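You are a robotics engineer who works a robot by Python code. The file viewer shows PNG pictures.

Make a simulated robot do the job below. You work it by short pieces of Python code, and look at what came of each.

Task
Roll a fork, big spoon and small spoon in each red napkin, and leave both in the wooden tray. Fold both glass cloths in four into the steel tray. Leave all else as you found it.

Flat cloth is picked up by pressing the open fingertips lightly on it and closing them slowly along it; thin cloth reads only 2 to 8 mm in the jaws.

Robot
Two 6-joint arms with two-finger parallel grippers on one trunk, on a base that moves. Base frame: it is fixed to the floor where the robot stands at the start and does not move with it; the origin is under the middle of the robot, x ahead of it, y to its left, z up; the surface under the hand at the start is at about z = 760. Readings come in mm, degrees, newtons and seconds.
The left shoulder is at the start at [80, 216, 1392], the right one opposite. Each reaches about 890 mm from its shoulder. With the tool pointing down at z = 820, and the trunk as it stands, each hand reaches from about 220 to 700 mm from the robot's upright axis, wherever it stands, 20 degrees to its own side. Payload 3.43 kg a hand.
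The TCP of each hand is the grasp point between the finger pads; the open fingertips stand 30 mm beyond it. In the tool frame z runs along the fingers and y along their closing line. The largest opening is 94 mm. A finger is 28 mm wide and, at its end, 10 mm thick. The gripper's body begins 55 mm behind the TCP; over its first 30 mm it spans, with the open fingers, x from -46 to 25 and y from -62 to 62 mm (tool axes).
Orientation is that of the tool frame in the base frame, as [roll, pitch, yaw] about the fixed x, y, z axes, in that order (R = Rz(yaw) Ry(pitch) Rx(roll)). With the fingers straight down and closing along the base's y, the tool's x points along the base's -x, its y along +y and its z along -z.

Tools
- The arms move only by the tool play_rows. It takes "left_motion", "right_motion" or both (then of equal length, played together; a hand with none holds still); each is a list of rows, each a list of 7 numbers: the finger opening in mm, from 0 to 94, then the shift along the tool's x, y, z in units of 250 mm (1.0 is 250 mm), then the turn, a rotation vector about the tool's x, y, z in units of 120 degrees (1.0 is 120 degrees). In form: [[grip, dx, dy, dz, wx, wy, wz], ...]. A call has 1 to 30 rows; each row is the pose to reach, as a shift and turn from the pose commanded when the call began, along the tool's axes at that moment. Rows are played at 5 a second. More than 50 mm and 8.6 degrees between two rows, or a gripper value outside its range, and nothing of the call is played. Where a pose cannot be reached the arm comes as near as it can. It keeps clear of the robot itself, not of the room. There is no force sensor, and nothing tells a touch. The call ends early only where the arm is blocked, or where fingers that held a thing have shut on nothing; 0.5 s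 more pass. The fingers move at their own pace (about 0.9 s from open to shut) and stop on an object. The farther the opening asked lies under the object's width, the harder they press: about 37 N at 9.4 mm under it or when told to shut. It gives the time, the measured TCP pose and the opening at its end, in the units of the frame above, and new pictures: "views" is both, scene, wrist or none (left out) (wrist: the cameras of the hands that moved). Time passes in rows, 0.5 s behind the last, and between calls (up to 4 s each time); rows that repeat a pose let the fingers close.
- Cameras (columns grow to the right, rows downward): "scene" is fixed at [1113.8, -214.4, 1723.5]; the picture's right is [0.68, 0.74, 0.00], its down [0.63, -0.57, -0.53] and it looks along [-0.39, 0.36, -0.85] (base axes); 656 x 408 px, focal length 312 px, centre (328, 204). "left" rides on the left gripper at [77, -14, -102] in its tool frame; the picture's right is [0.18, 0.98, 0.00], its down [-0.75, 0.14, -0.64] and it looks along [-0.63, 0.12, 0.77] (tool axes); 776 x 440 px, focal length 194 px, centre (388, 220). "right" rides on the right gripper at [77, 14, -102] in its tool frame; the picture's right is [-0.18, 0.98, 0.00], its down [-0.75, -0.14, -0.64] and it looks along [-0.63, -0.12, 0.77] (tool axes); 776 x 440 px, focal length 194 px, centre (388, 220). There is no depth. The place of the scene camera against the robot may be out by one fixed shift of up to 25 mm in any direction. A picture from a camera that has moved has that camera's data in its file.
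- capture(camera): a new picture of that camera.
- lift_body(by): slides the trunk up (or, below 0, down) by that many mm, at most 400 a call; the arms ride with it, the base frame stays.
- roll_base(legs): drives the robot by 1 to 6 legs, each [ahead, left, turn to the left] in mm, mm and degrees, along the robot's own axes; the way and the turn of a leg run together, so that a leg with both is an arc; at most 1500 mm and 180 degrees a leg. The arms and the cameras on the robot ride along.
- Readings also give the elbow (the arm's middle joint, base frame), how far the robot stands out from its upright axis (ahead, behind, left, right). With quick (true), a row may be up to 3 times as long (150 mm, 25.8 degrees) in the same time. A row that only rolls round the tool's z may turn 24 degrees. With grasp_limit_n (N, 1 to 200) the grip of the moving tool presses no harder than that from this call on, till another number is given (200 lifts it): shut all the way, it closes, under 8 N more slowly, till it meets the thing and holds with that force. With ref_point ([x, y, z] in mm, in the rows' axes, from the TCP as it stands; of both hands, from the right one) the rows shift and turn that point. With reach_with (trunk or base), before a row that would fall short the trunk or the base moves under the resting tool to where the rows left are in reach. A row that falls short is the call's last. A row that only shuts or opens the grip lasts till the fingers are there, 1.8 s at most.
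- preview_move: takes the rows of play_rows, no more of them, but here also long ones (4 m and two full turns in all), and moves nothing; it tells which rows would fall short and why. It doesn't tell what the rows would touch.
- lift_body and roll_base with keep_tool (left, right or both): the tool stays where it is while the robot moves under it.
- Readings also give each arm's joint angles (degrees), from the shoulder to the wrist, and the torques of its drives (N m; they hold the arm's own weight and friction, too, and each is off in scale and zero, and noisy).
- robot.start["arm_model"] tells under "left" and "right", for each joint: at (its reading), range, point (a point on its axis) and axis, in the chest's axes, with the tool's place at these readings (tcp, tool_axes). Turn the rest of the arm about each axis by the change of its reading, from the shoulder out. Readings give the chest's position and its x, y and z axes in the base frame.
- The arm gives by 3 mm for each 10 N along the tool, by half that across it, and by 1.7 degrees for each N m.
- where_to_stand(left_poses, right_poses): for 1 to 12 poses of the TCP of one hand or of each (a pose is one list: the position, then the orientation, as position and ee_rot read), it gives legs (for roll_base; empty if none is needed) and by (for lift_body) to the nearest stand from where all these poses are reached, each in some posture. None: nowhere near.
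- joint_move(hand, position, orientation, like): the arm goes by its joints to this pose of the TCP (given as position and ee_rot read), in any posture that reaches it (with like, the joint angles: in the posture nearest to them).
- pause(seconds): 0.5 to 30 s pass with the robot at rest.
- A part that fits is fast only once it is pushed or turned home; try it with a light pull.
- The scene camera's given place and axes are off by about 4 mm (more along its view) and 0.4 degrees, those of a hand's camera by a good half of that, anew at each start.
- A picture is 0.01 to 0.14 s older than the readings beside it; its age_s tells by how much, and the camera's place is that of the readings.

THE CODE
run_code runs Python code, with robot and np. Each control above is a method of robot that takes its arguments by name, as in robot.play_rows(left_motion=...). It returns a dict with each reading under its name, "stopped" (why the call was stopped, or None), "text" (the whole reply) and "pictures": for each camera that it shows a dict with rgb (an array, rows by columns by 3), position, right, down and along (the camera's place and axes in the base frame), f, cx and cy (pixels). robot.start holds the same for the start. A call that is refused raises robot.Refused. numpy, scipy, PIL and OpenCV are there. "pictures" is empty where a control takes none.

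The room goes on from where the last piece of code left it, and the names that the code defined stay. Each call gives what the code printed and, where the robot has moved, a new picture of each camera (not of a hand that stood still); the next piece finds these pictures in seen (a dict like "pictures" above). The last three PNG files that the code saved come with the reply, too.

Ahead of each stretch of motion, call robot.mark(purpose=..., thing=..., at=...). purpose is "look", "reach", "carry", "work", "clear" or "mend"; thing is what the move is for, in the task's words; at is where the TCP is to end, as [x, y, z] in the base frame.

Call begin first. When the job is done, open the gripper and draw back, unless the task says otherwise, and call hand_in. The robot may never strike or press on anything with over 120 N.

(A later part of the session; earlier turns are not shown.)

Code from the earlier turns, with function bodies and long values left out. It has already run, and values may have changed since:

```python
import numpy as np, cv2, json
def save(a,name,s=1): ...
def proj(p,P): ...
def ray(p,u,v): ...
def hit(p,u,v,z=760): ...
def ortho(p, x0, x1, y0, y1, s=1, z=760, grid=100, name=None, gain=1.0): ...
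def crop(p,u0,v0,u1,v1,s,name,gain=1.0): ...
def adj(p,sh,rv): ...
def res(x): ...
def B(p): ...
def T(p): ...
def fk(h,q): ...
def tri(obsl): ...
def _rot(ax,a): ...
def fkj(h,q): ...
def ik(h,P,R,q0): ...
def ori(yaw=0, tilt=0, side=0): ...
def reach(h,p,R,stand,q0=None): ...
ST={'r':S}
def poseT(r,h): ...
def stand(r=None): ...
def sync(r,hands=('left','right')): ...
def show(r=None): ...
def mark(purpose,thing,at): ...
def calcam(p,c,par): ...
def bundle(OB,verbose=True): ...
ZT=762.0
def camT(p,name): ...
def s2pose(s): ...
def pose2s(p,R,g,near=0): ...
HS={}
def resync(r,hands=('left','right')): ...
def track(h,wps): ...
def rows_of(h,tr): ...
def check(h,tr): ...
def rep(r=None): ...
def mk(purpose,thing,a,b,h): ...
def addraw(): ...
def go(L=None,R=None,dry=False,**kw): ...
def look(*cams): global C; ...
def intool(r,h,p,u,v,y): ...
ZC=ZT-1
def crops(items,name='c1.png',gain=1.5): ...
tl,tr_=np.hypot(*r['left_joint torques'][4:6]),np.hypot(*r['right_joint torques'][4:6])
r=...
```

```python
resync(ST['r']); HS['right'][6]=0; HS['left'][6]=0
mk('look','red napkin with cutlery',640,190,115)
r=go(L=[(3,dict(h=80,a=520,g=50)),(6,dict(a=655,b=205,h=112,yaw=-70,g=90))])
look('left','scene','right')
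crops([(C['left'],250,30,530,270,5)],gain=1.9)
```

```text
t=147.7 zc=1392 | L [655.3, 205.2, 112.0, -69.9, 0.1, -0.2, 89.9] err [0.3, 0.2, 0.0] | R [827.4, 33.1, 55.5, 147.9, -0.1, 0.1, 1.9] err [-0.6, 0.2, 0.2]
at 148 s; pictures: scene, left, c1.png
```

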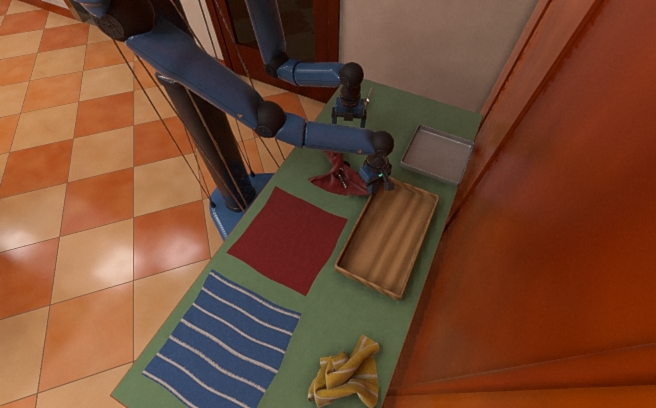

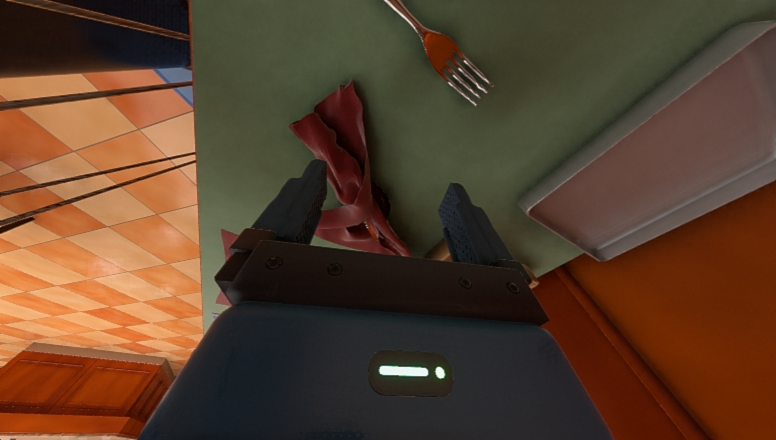

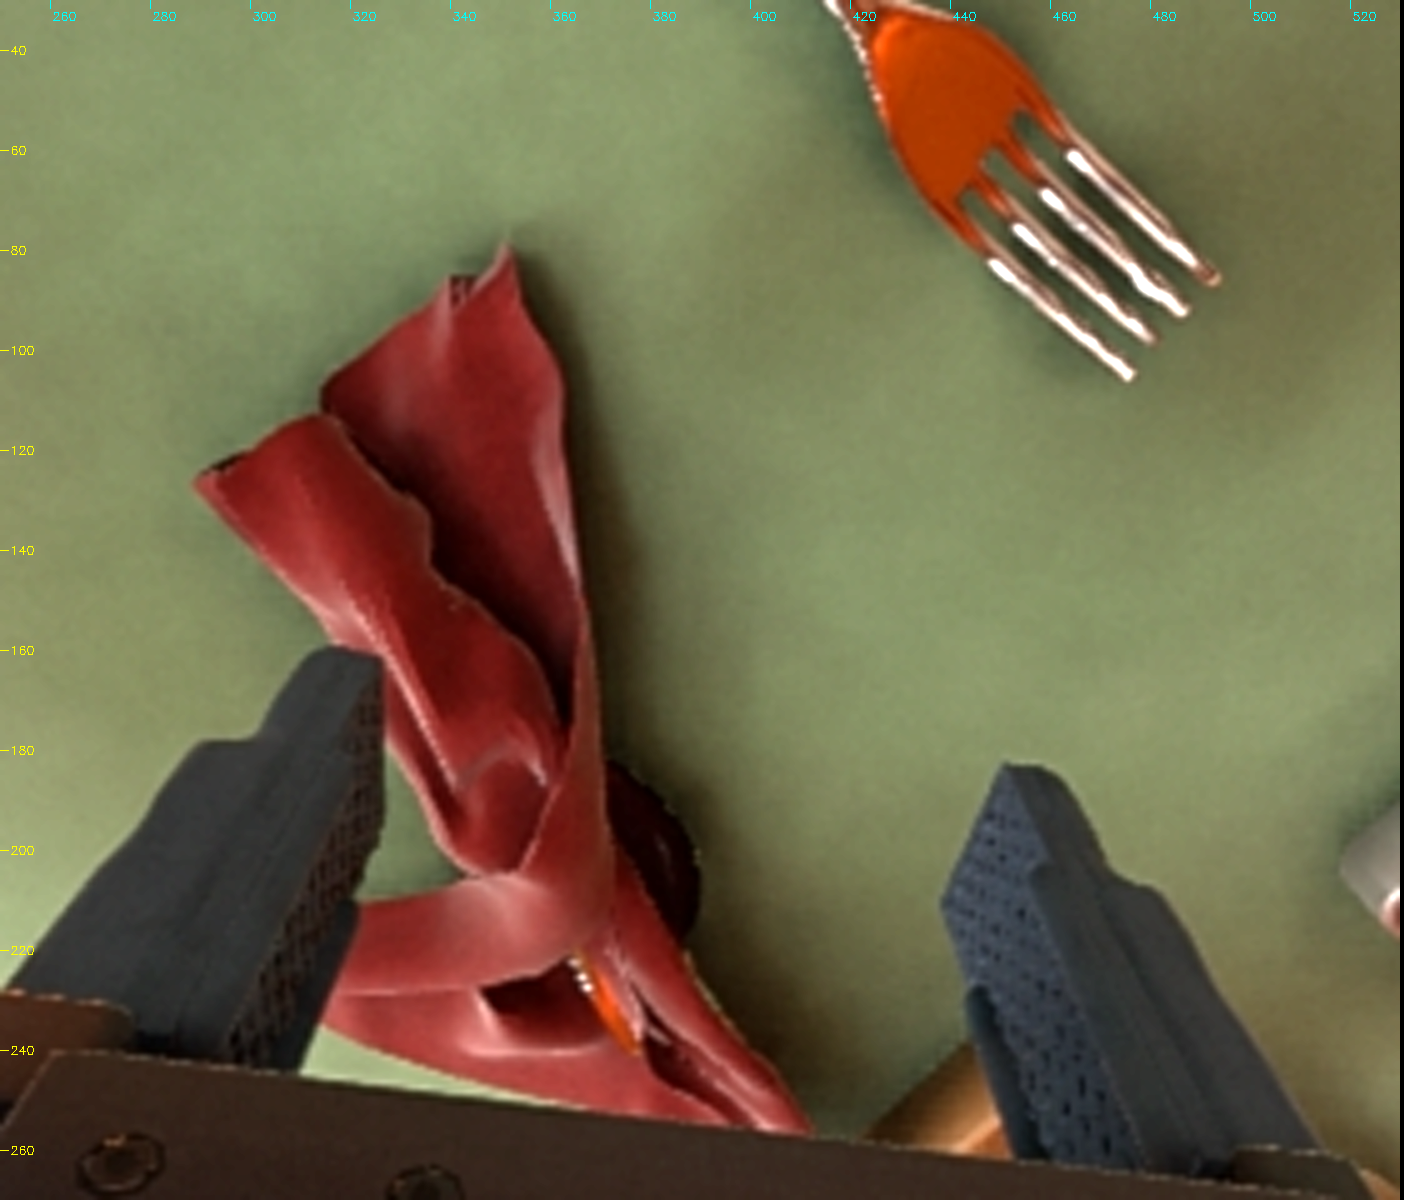

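```python
a=ortho(C['left'],520,860,-40,280,2.6,z=ZC+12,grid=20,gain=1.9); b=ortho(C['scene'],520,860,-40,280,2.6,z=ZC+12,grid=20,gain=1.9)
save(np.hstack([a,b]),'o1.png')
crops([(C['right'],340,150,520,270,6)],gain=2.0)
X,e=tri([(C['left'],381,198),(C['scene'],347,164)]); print(X-[0,0,ZT],e)
X,e=tri([(C['left'],377,240),(C['scene'],345.7,187),(C['right'],435,220)]); print(X-[0,0,ZT],e)
```

```text
[687.05 134.89  17.56] [array([0.9, 0.1]), array([-0.3,  0. ])]
[728.18  43.11   2.75] [array([-0.3, -0.3]), array([0.4, 0.7]), array([0.3, 2. ])]
at 148 s; pictures: o1.png, c1.png
```

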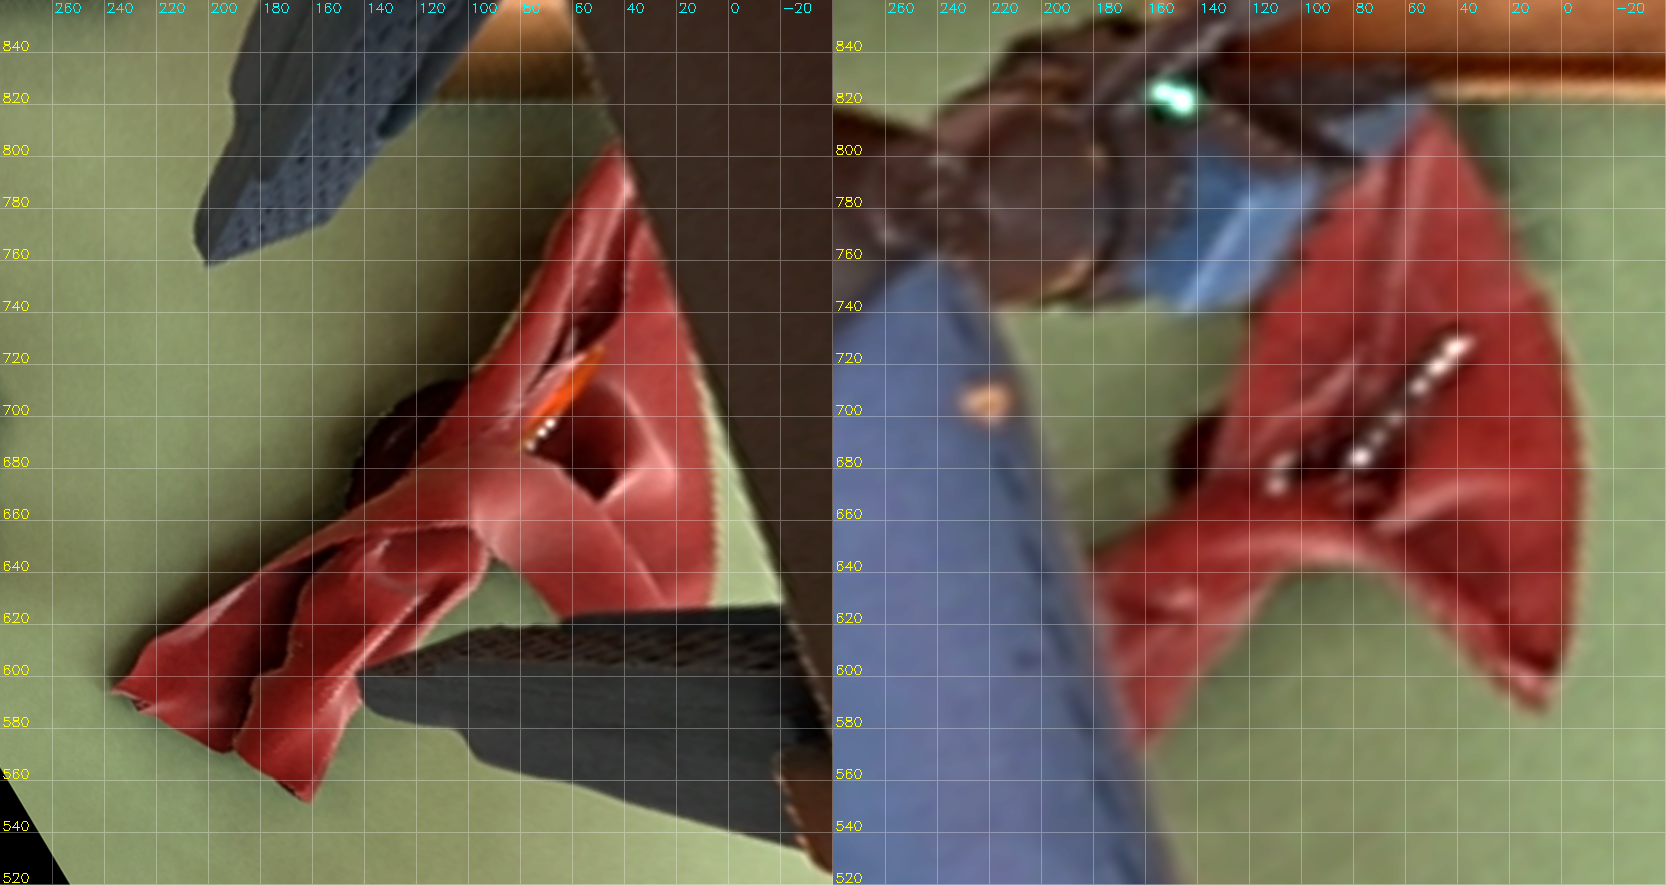

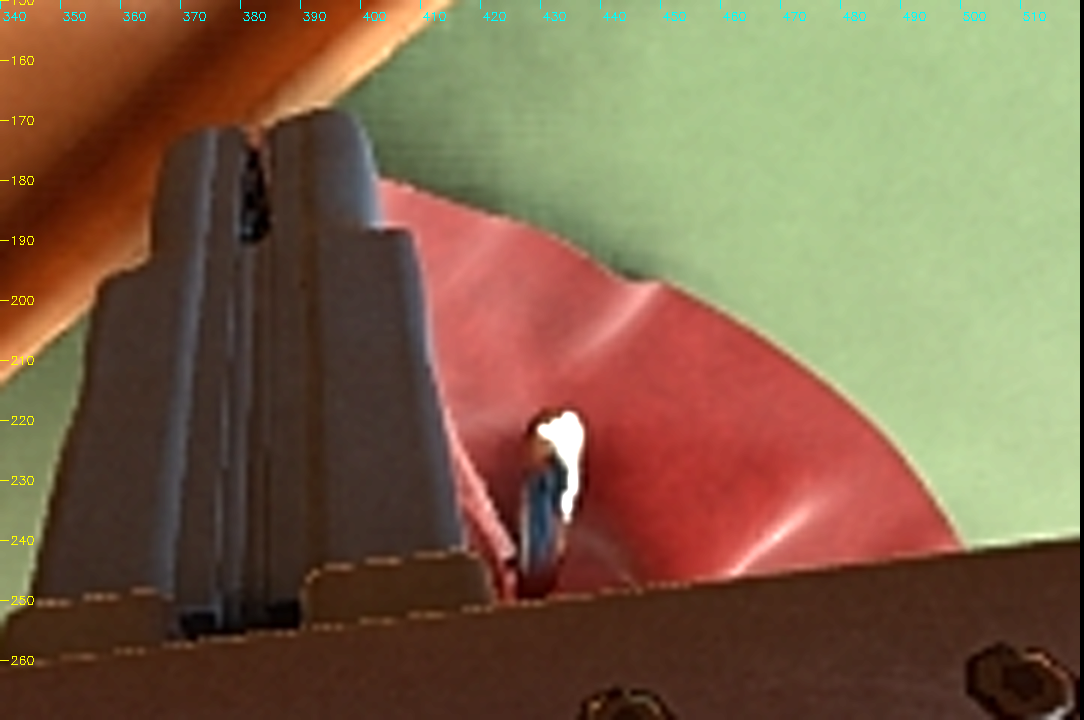

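```python
mk('mend','red napkin',765,35,135)
r=go(R=[(6,dict(a=765,b=30,h=135))])
look('left','scene','right')
crops([(C['left'],280,150,450,270,6),(C['scene'],300,135,385,205,9)],gain=2.1)
```

```text
t=149.3 zc=1392 | L [655.1, 205.1, 112.0, -69.9, 0.1, -0.3, 89.9] err [0.1, 0.1, 0.0] | R [764.0, 30.0, 135.4, 147.9, -0.0, 0.1, 1.9] err [-1.0, 0.0, 0.4]
at 150 s; pictures: scene, right, c1.png
```

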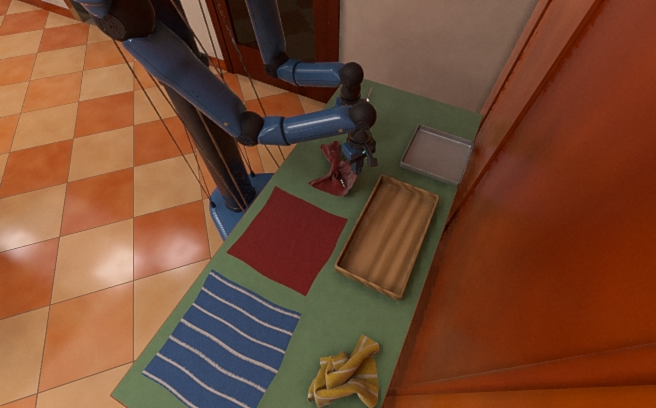

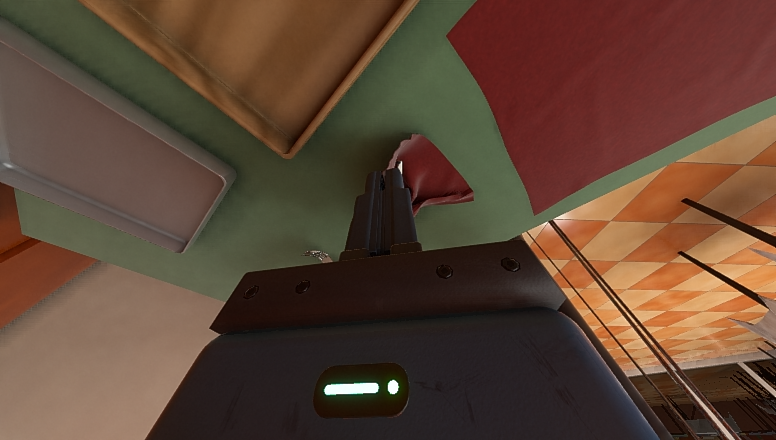

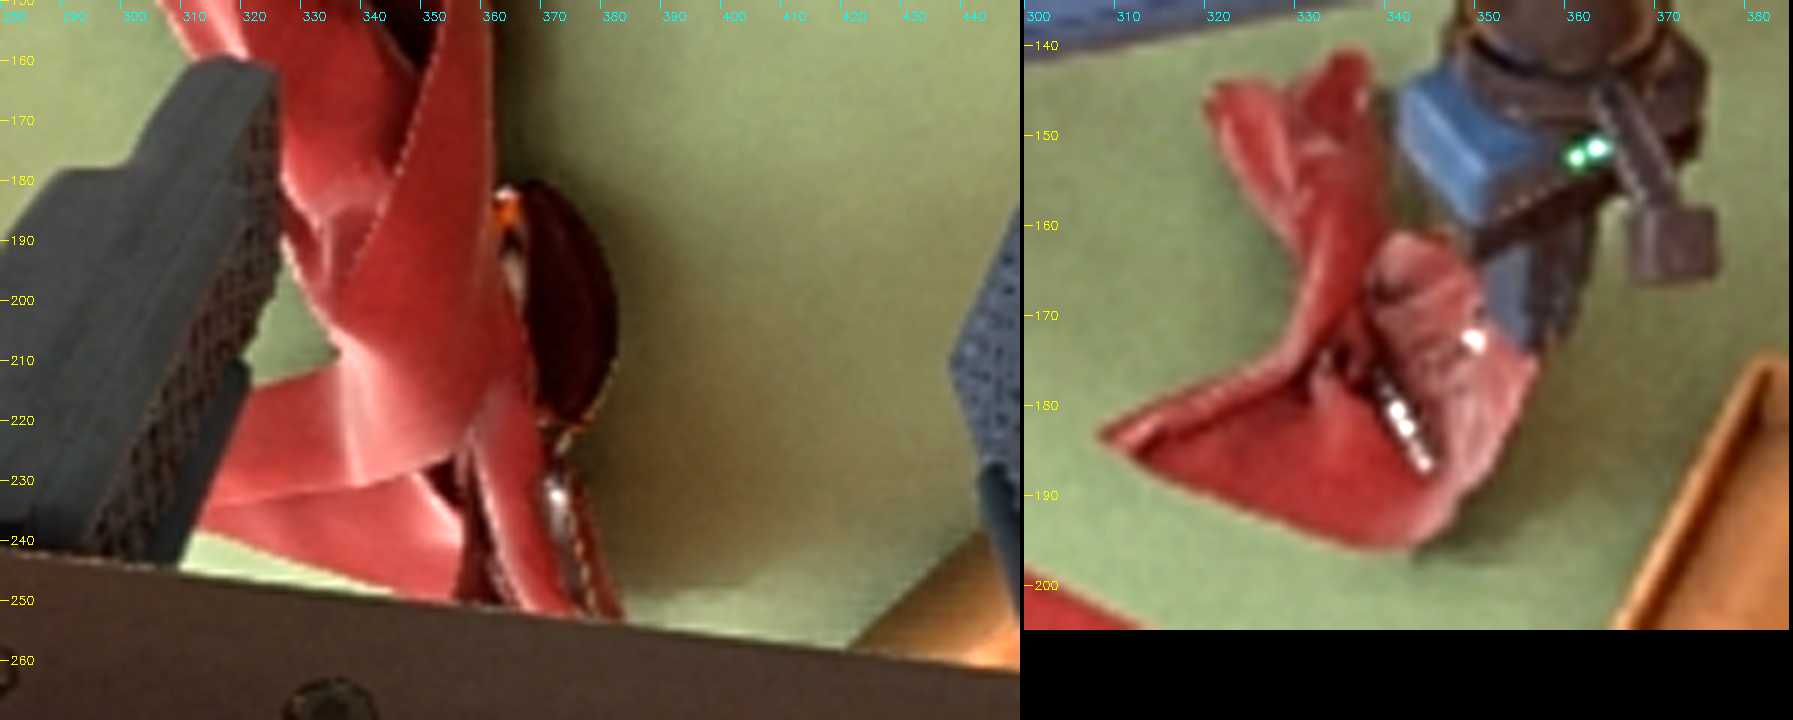

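```python
mk('mend','big spoon',675,135,55)
r=go(L=[(7,dict(a=678,b=146,h=62,yaw=-50,g=50))],R=[(7,dict(a=790,b=0,h=40))])
look('left','scene','right')
crops([(C['left'],300,110,480,270,6),(C['scene'],300,135,385,205,9)],gain=2.1)
```

```text
t=151.6 zc=1392 | L [678.6, 145.9, 61.9, -49.9, -0.1, 0.0, 49.6] err [0.6, -0.1, -0.1] | R [789.6, 0.2, 39.6, 147.9, -0.1, 0.1, 1.9] err [-0.4, 0.2, -0.4]
at 152 s; pictures: scene, right, left, c1.png
```

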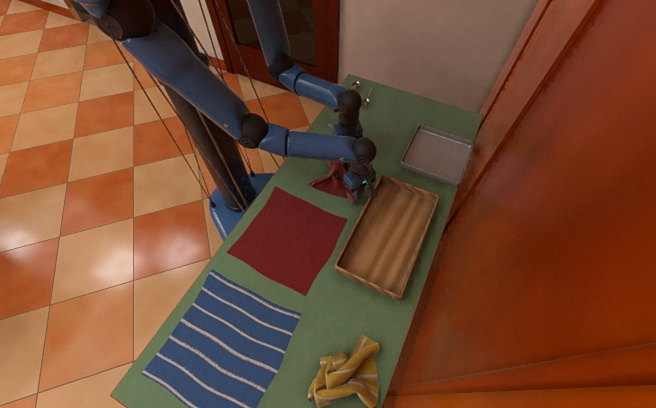

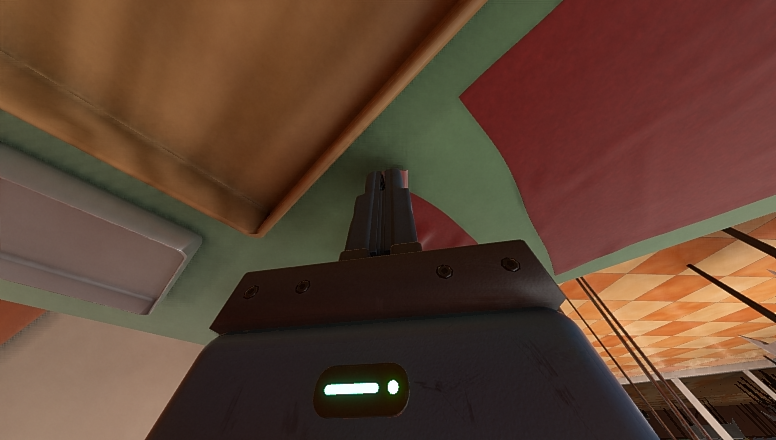

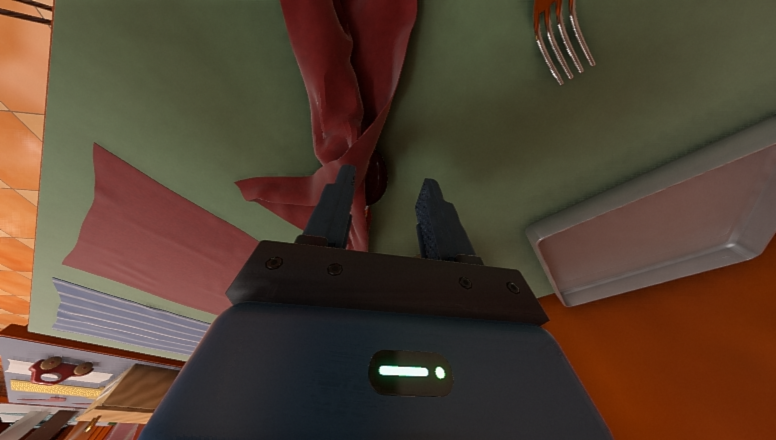

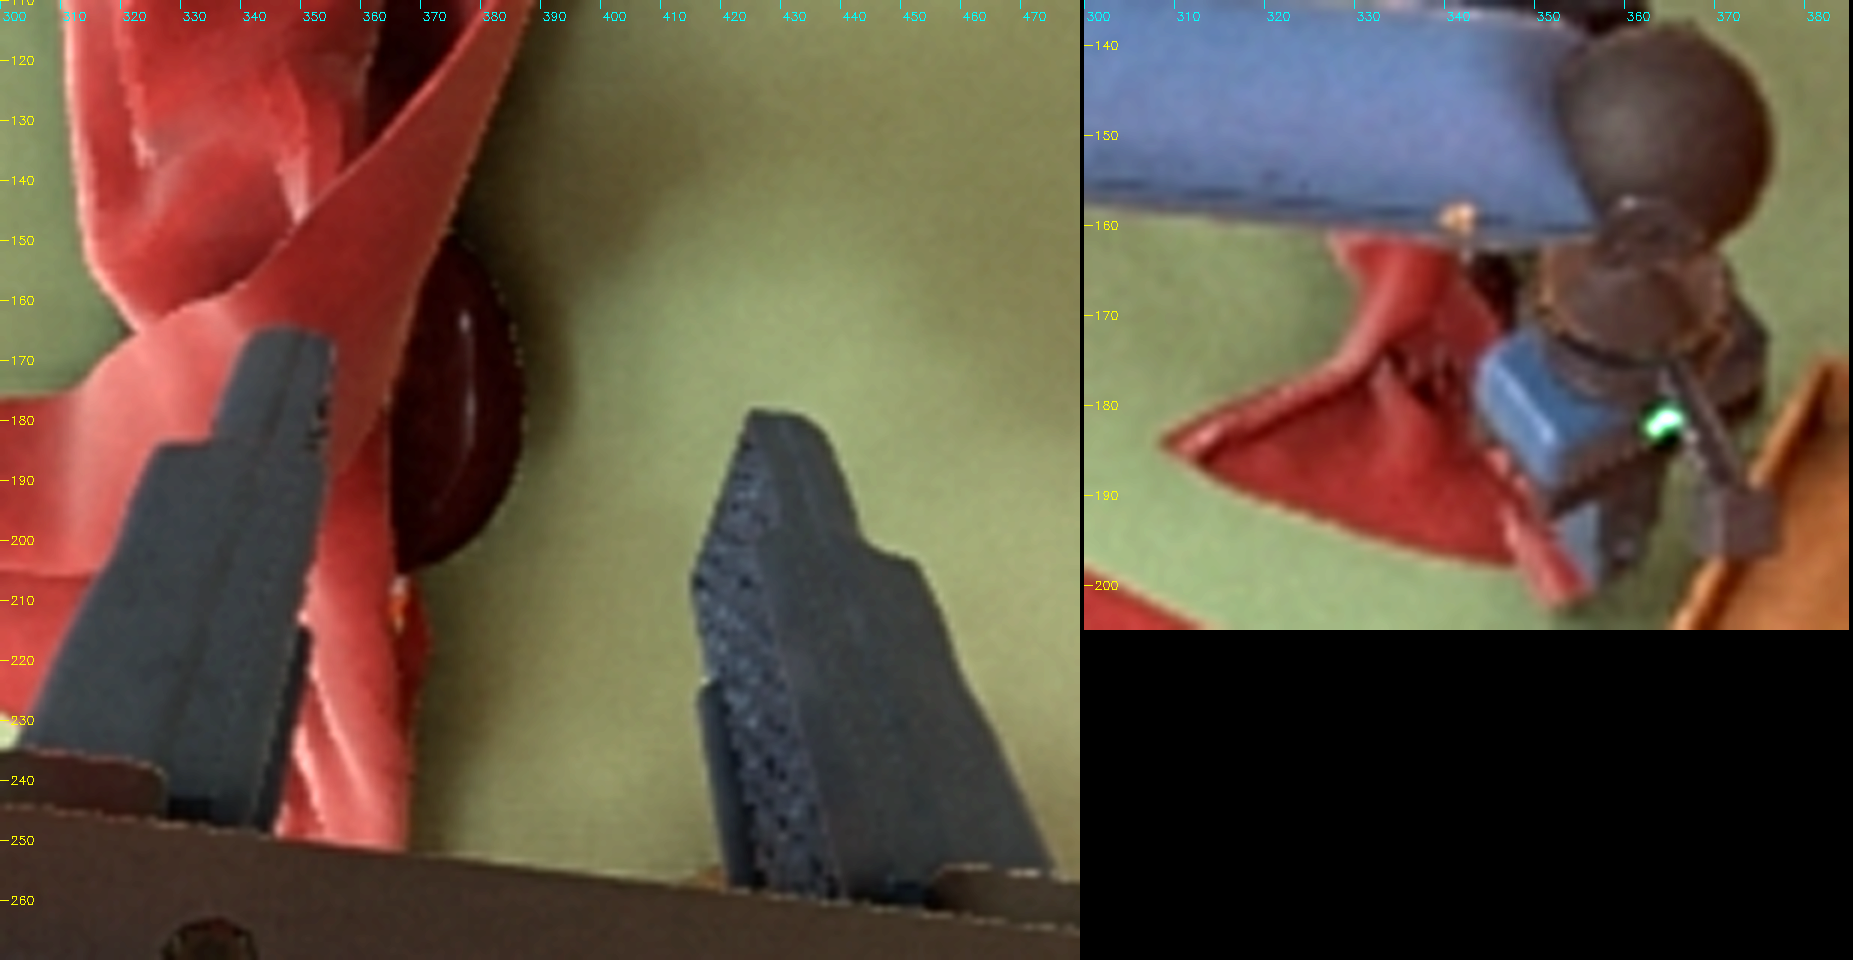

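```python
mk('mend','red napkin',605,222,40)
r=go(L=[(4,{}),(12,dict(a=603,b=222,h=45,yaw=-60,g=46))],R=[(2,dict(h=14)),(2,dict(g=36)),(2,dict(h=55,yaw=140)),(11,dict(a=615,b=8,h=55,yaw=50)),(3,dict(a=603,b=10,h=45,yaw=30,g=46))])
look('left','scene','right')
a=ortho(C['left'],520,700,130,290,4,z=ZC+5,grid=20,gain=1.9); b=ortho(C['right'],520,700,-60,100,4,z=ZC+5,grid=20,gain=1.9)
save(np.hstack([a,b]),'o1.png')
```

```text
t=157.2 zc=1392 | L [602.4, 222.0, 45.0, -59.8, 0.1, -0.0, 45.5] err [-0.6, -0.0, 0.0] | R [603.0, 10.4, 45.1, 29.7, -0.0, 0.2, 45.9] err [-0.0, 0.4, 0.1]
at 157 s; pictures: scene, right, left, o1.png
```

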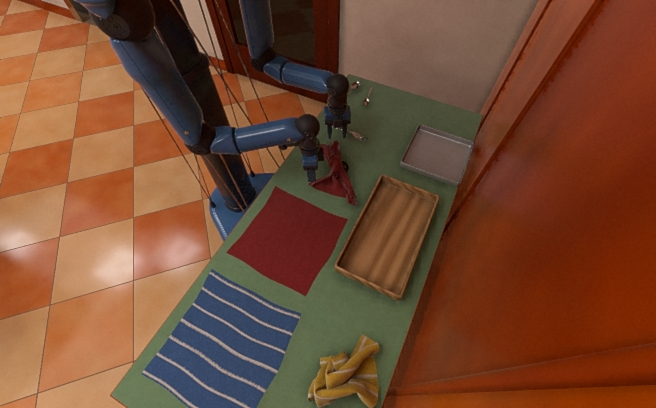

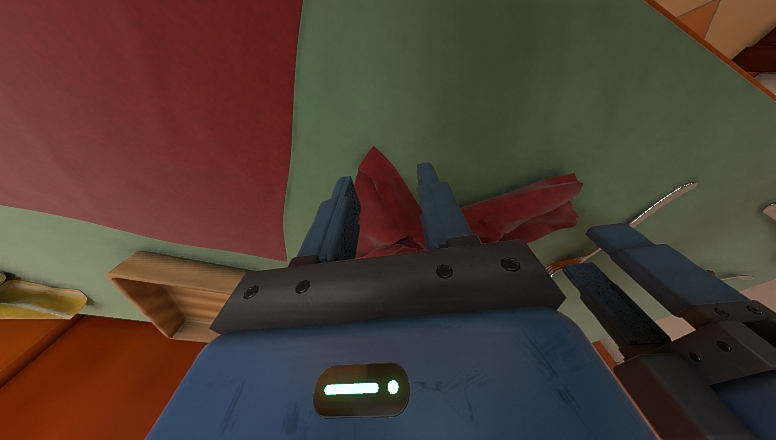

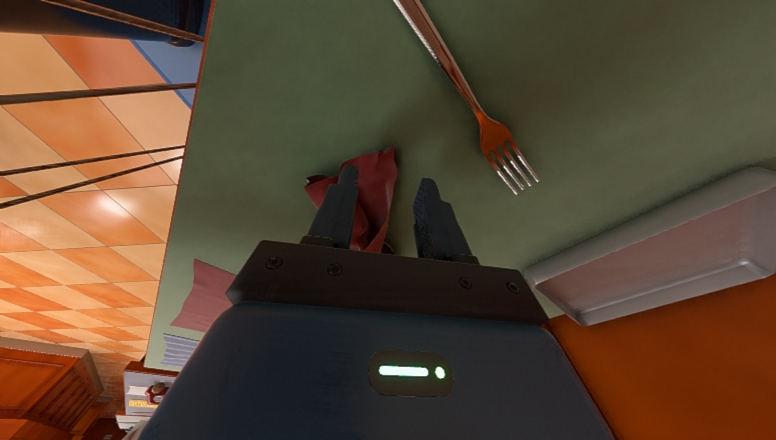

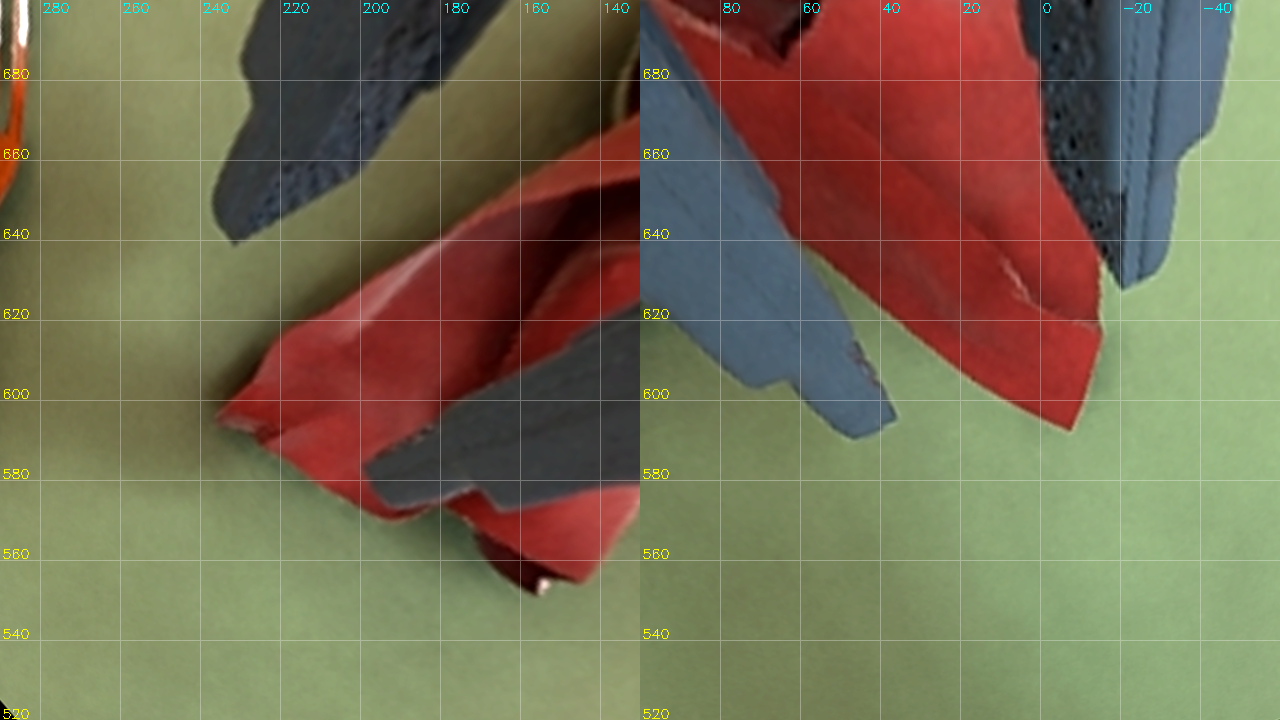

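```python
r=go(L=[(4,dict(a=601,b=217,h=-2,yaw=-65,g=42)),(5,dict(g=0)),(1,{})],R=[(4,dict(a=609,b=2,h=-2.4,g=44)),(5,dict(g=0)),(1,{})])
if min(r['left_grip_width'],r['right_grip_width'])>0.8:
    r=go(L=[(4,dict(h=70,a=595,b=226,yaw=-72)),(7,dict(a=545,b=236,h=135,yaw=-88))],R=[(4,dict(h=60,a=600,b=0,yaw=48)),(7,dict(a=545,b=-4,h=135,yaw=88))])
print(r['left_joint torques'],r['right_joint torques'])
look('left','scene','right')
crops([(C['left'],340,90,560,270,4),(C['scene'],295,125,380,205,9)],gain=2.1)
```

```text
t=161.8 zc=1392 | L [600.5, 216.7, -0.9, -65.1, -0.1, -0.2, 2.2] err [-0.5, -0.3, 1.1] | R [609.4, 2.1, -1.0, 30.1, -0.0, -0.1, 5.9] err [0.4, 0.1, 1.4]
left rows 11 step [21.9  2.8] margin ((np.float64(0.8), 10, array([  -3.,  -18.,    0.,  132.,    0., -114.,  -84.])), 267)
right rows 11 step [18.9  7.1] margin ((np.float64(-0.7), 10, array([ -37.,   -7.,    0.,  123.,    0., -116.,  -51.])), 266)
Traceback (most recent call last):
  File "code61", line 4, in <module>
    r=go(L=[(4,dict(h=70,a=595,b=226,yaw=-72)),(7,dict(a=545,b=236,h=135,yaw=-88))],R=[(4,dict(h=60,a=600,b=0,yaw=48)),(7,dict(a=545,b=-4,h=135,yaw=88))])
  File "code17", line 17, in go
    return _go(W.get('left'),W.get('right'),dry=dry,**kw)
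  File "code12", line 65, in go
    if not ok: raise RuntimeError('plan rejected, rows=%d'%n)
               ^^^^^^^^^^^^^^^^^^^^^^^^^^^^^^^^^^^^^^^^^^^^^^
RuntimeError: plan rejected, rows=11
at 162 s; pictures: scene, right, left
```

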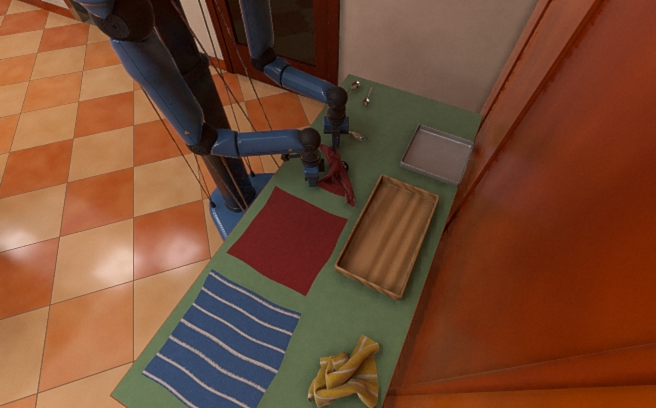

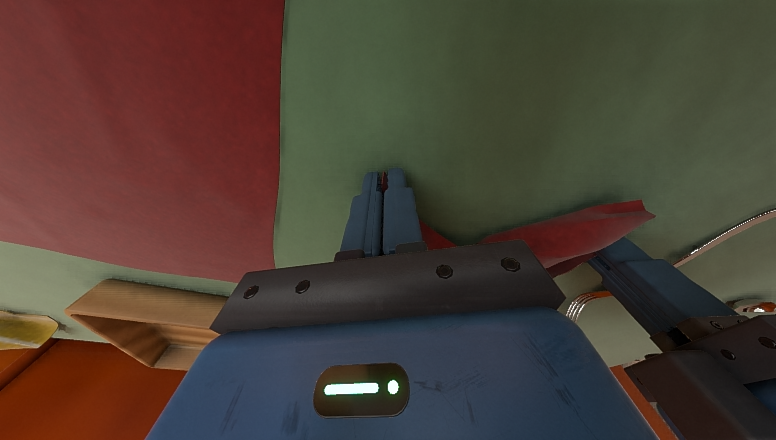

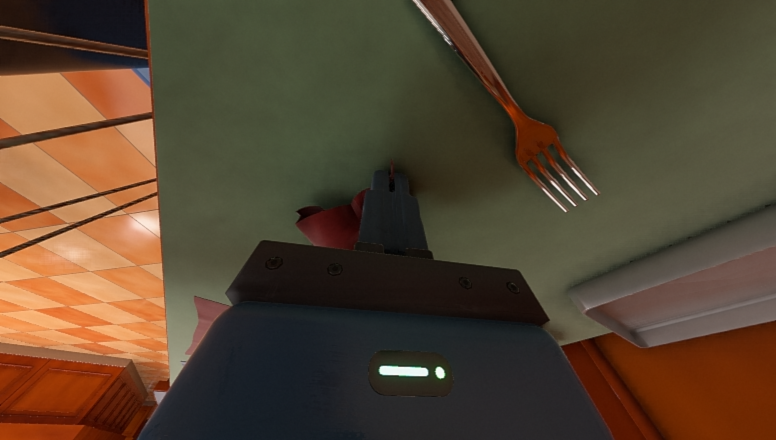

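```python
r=go(L=[(4,dict(h=70,a=595,b=226,yaw=-72,tilt=5)),(7,dict(a=570,b=236,h=140,yaw=-88,tilt=18))],R=[(4,dict(h=60,a=600,b=0,yaw=48,tilt=5)),(7,dict(a=570,b=-4,h=140,yaw=88,tilt=18))])
print(r['left_joint torques'],r['right_joint torques'])
look('left','scene','right')
crops([(C['left'],340,70,560,270,4),(C['scene'],295,125,380,205,9)],gain=2.1)
```

```text
t=164.5 zc=1392 | L [570.1, 236.1, 139.8, -88.0, 17.8, -0.1, 2.2] err [0.1, 0.1, -0.2] | R [569.6, -3.8, 140.3, 88.0, 18.0, -0.0, 5.9] err [-0.4, 0.2, 0.3]
[2.04, 1.84, 0.6, 8.75, -0.13, 0.38, 0.33] [-0.77, 5.45, -1.38, 6.38, -0.16, 0.08, -0.13]
at 165 s; pictures: scene, right, left, c1.png
```

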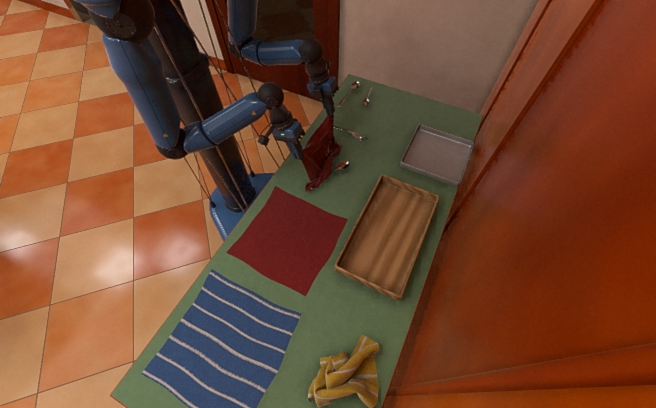

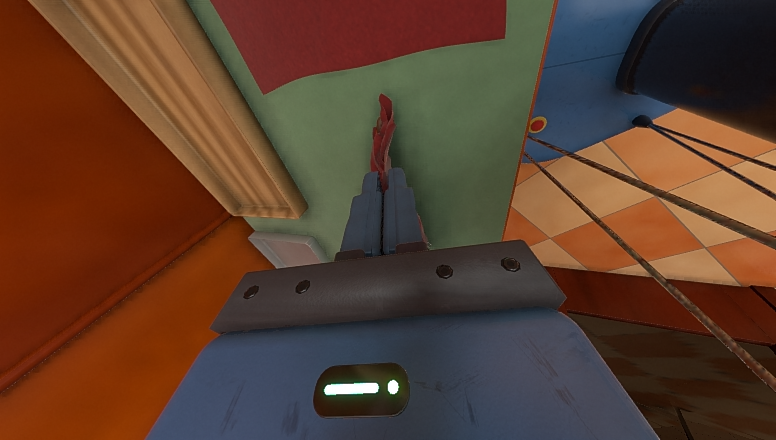

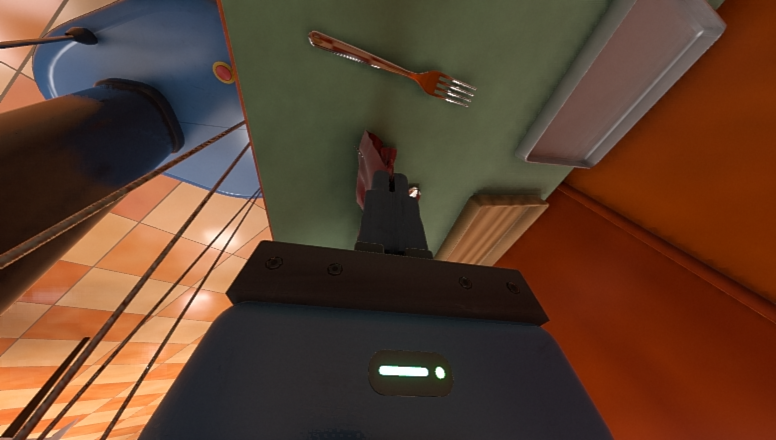

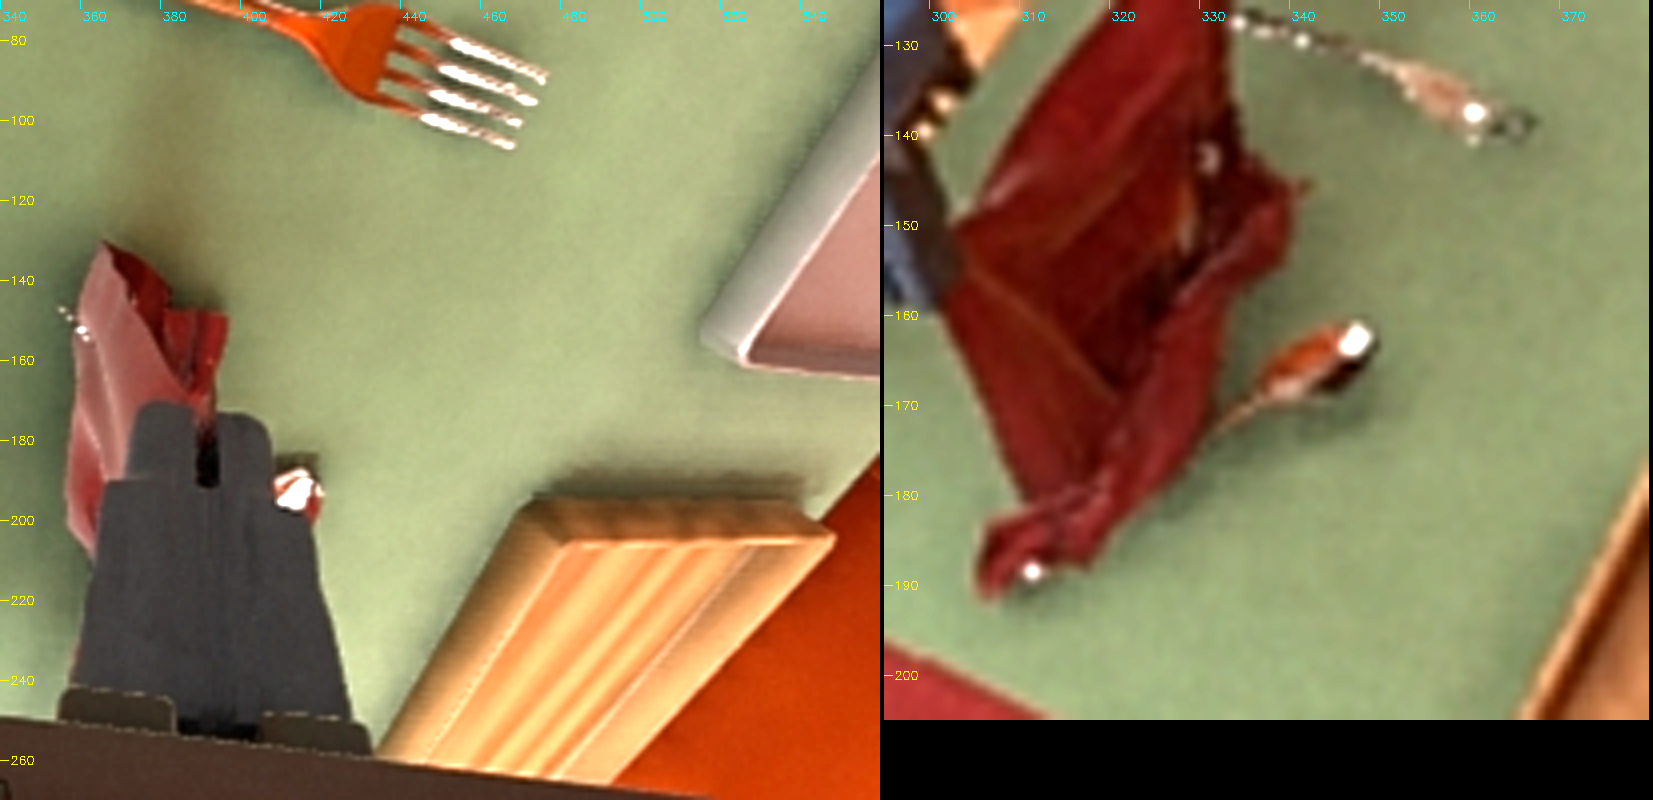

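```python
r=go(L=[(4,dict(a=520,b=241,h=85,tilt=20)),(5,dict(a=498,b=243,h=8,tilt=15))],R=[(4,dict(a=520,b=-8,h=85,tilt=20)),(5,dict(a=498,b=-9,h=8,tilt=15))])
look('left','scene','right')
a=ortho(C['left'],460,740,110,290,3,z=ZC+5,grid=20,gain=1.9); b=ortho(C['scene'],460,740,-60,290,3,z=ZC+5,grid=50,gain=1.9)
save(np.hstack([a,b]),'o1.png')
```

```text
t=171.1 zc=1392 | L [497.8, 243.4, 8.3, -87.9, 15.2, -0.0, 2.2] err [-0.2, 0.4, 0.3] | R [497.8, -8.3, 7.6, 87.8, 14.9, 0.2, 5.9] err [-0.2, 0.7, -0.4]
at 171 s; pictures: scene, right, left, o1.png
```

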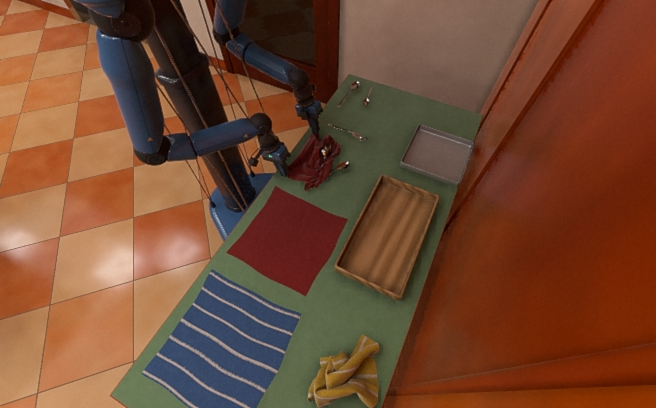

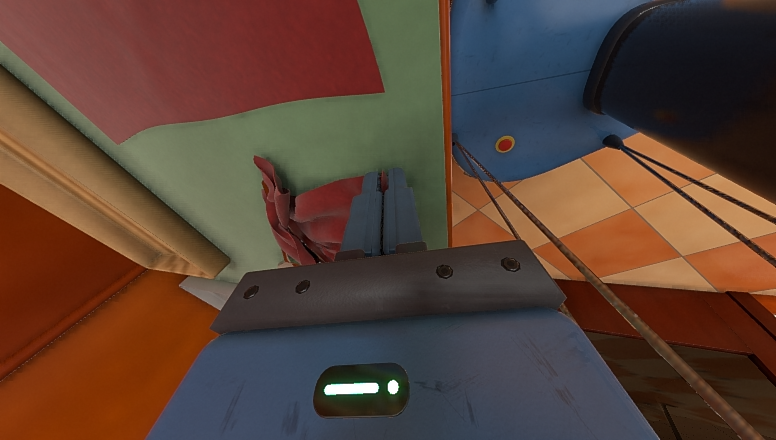

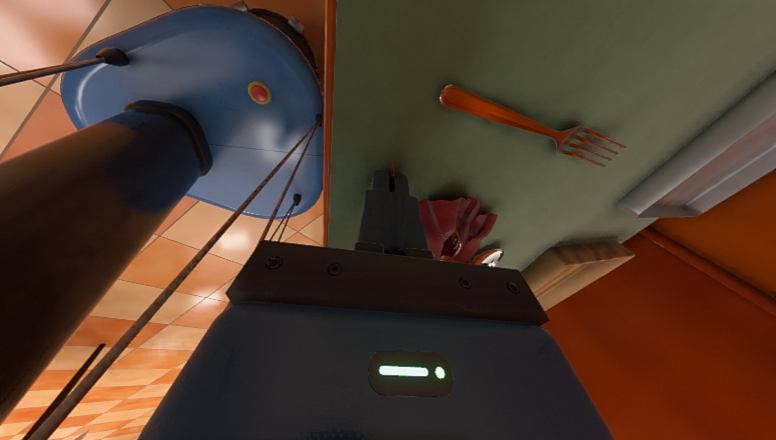

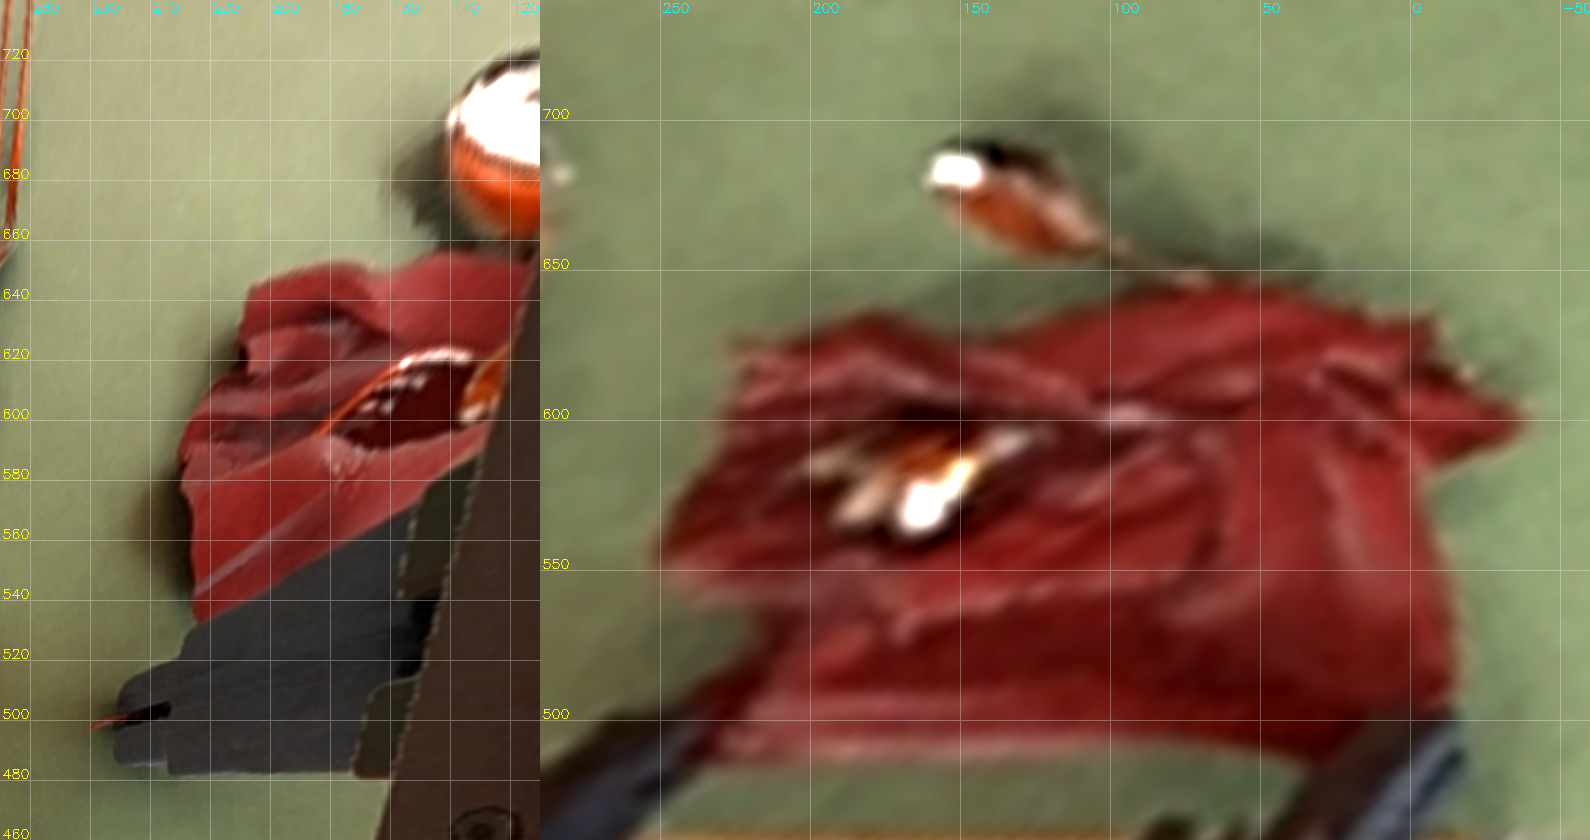

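```python
r=go(L=[(2,dict(g=36)),(1,{}),(2,dict(h=55,a=510,tilt=12)),(5,dict(a=605,b=195,h=85,tilt=0,yaw=-90,g=70))],R=[(2,dict(g=36)),(1,{}),(2,dict(h=55,a=510,tilt=12)),(5,dict(a=610,b=35,h=85,tilt=0,yaw=90,g=70))])
look('left','scene','right')
a=ortho(C['left'],470,710,60,270,3.6,z=ZC+10,grid=20,gain=2.1); b=ortho(C['right'],470,710,-60,160,3.6,z=ZC+10,grid=20,gain=1.9)
save(np.hstack([a,b]),'o1.png')
```

```text
t=178.7 zc=1392 | L [605.4, 195.3, 85.2, -90.0, -0.1, -0.3, 69.6] err [0.4, 0.3, 0.2] | R [609.9, 34.9, 85.0, 90.2, -0.0, 0.1, 69.9] err [-0.1, -0.1, 0.0]
at 179 s; pictures: scene, right, left, o1.png
```

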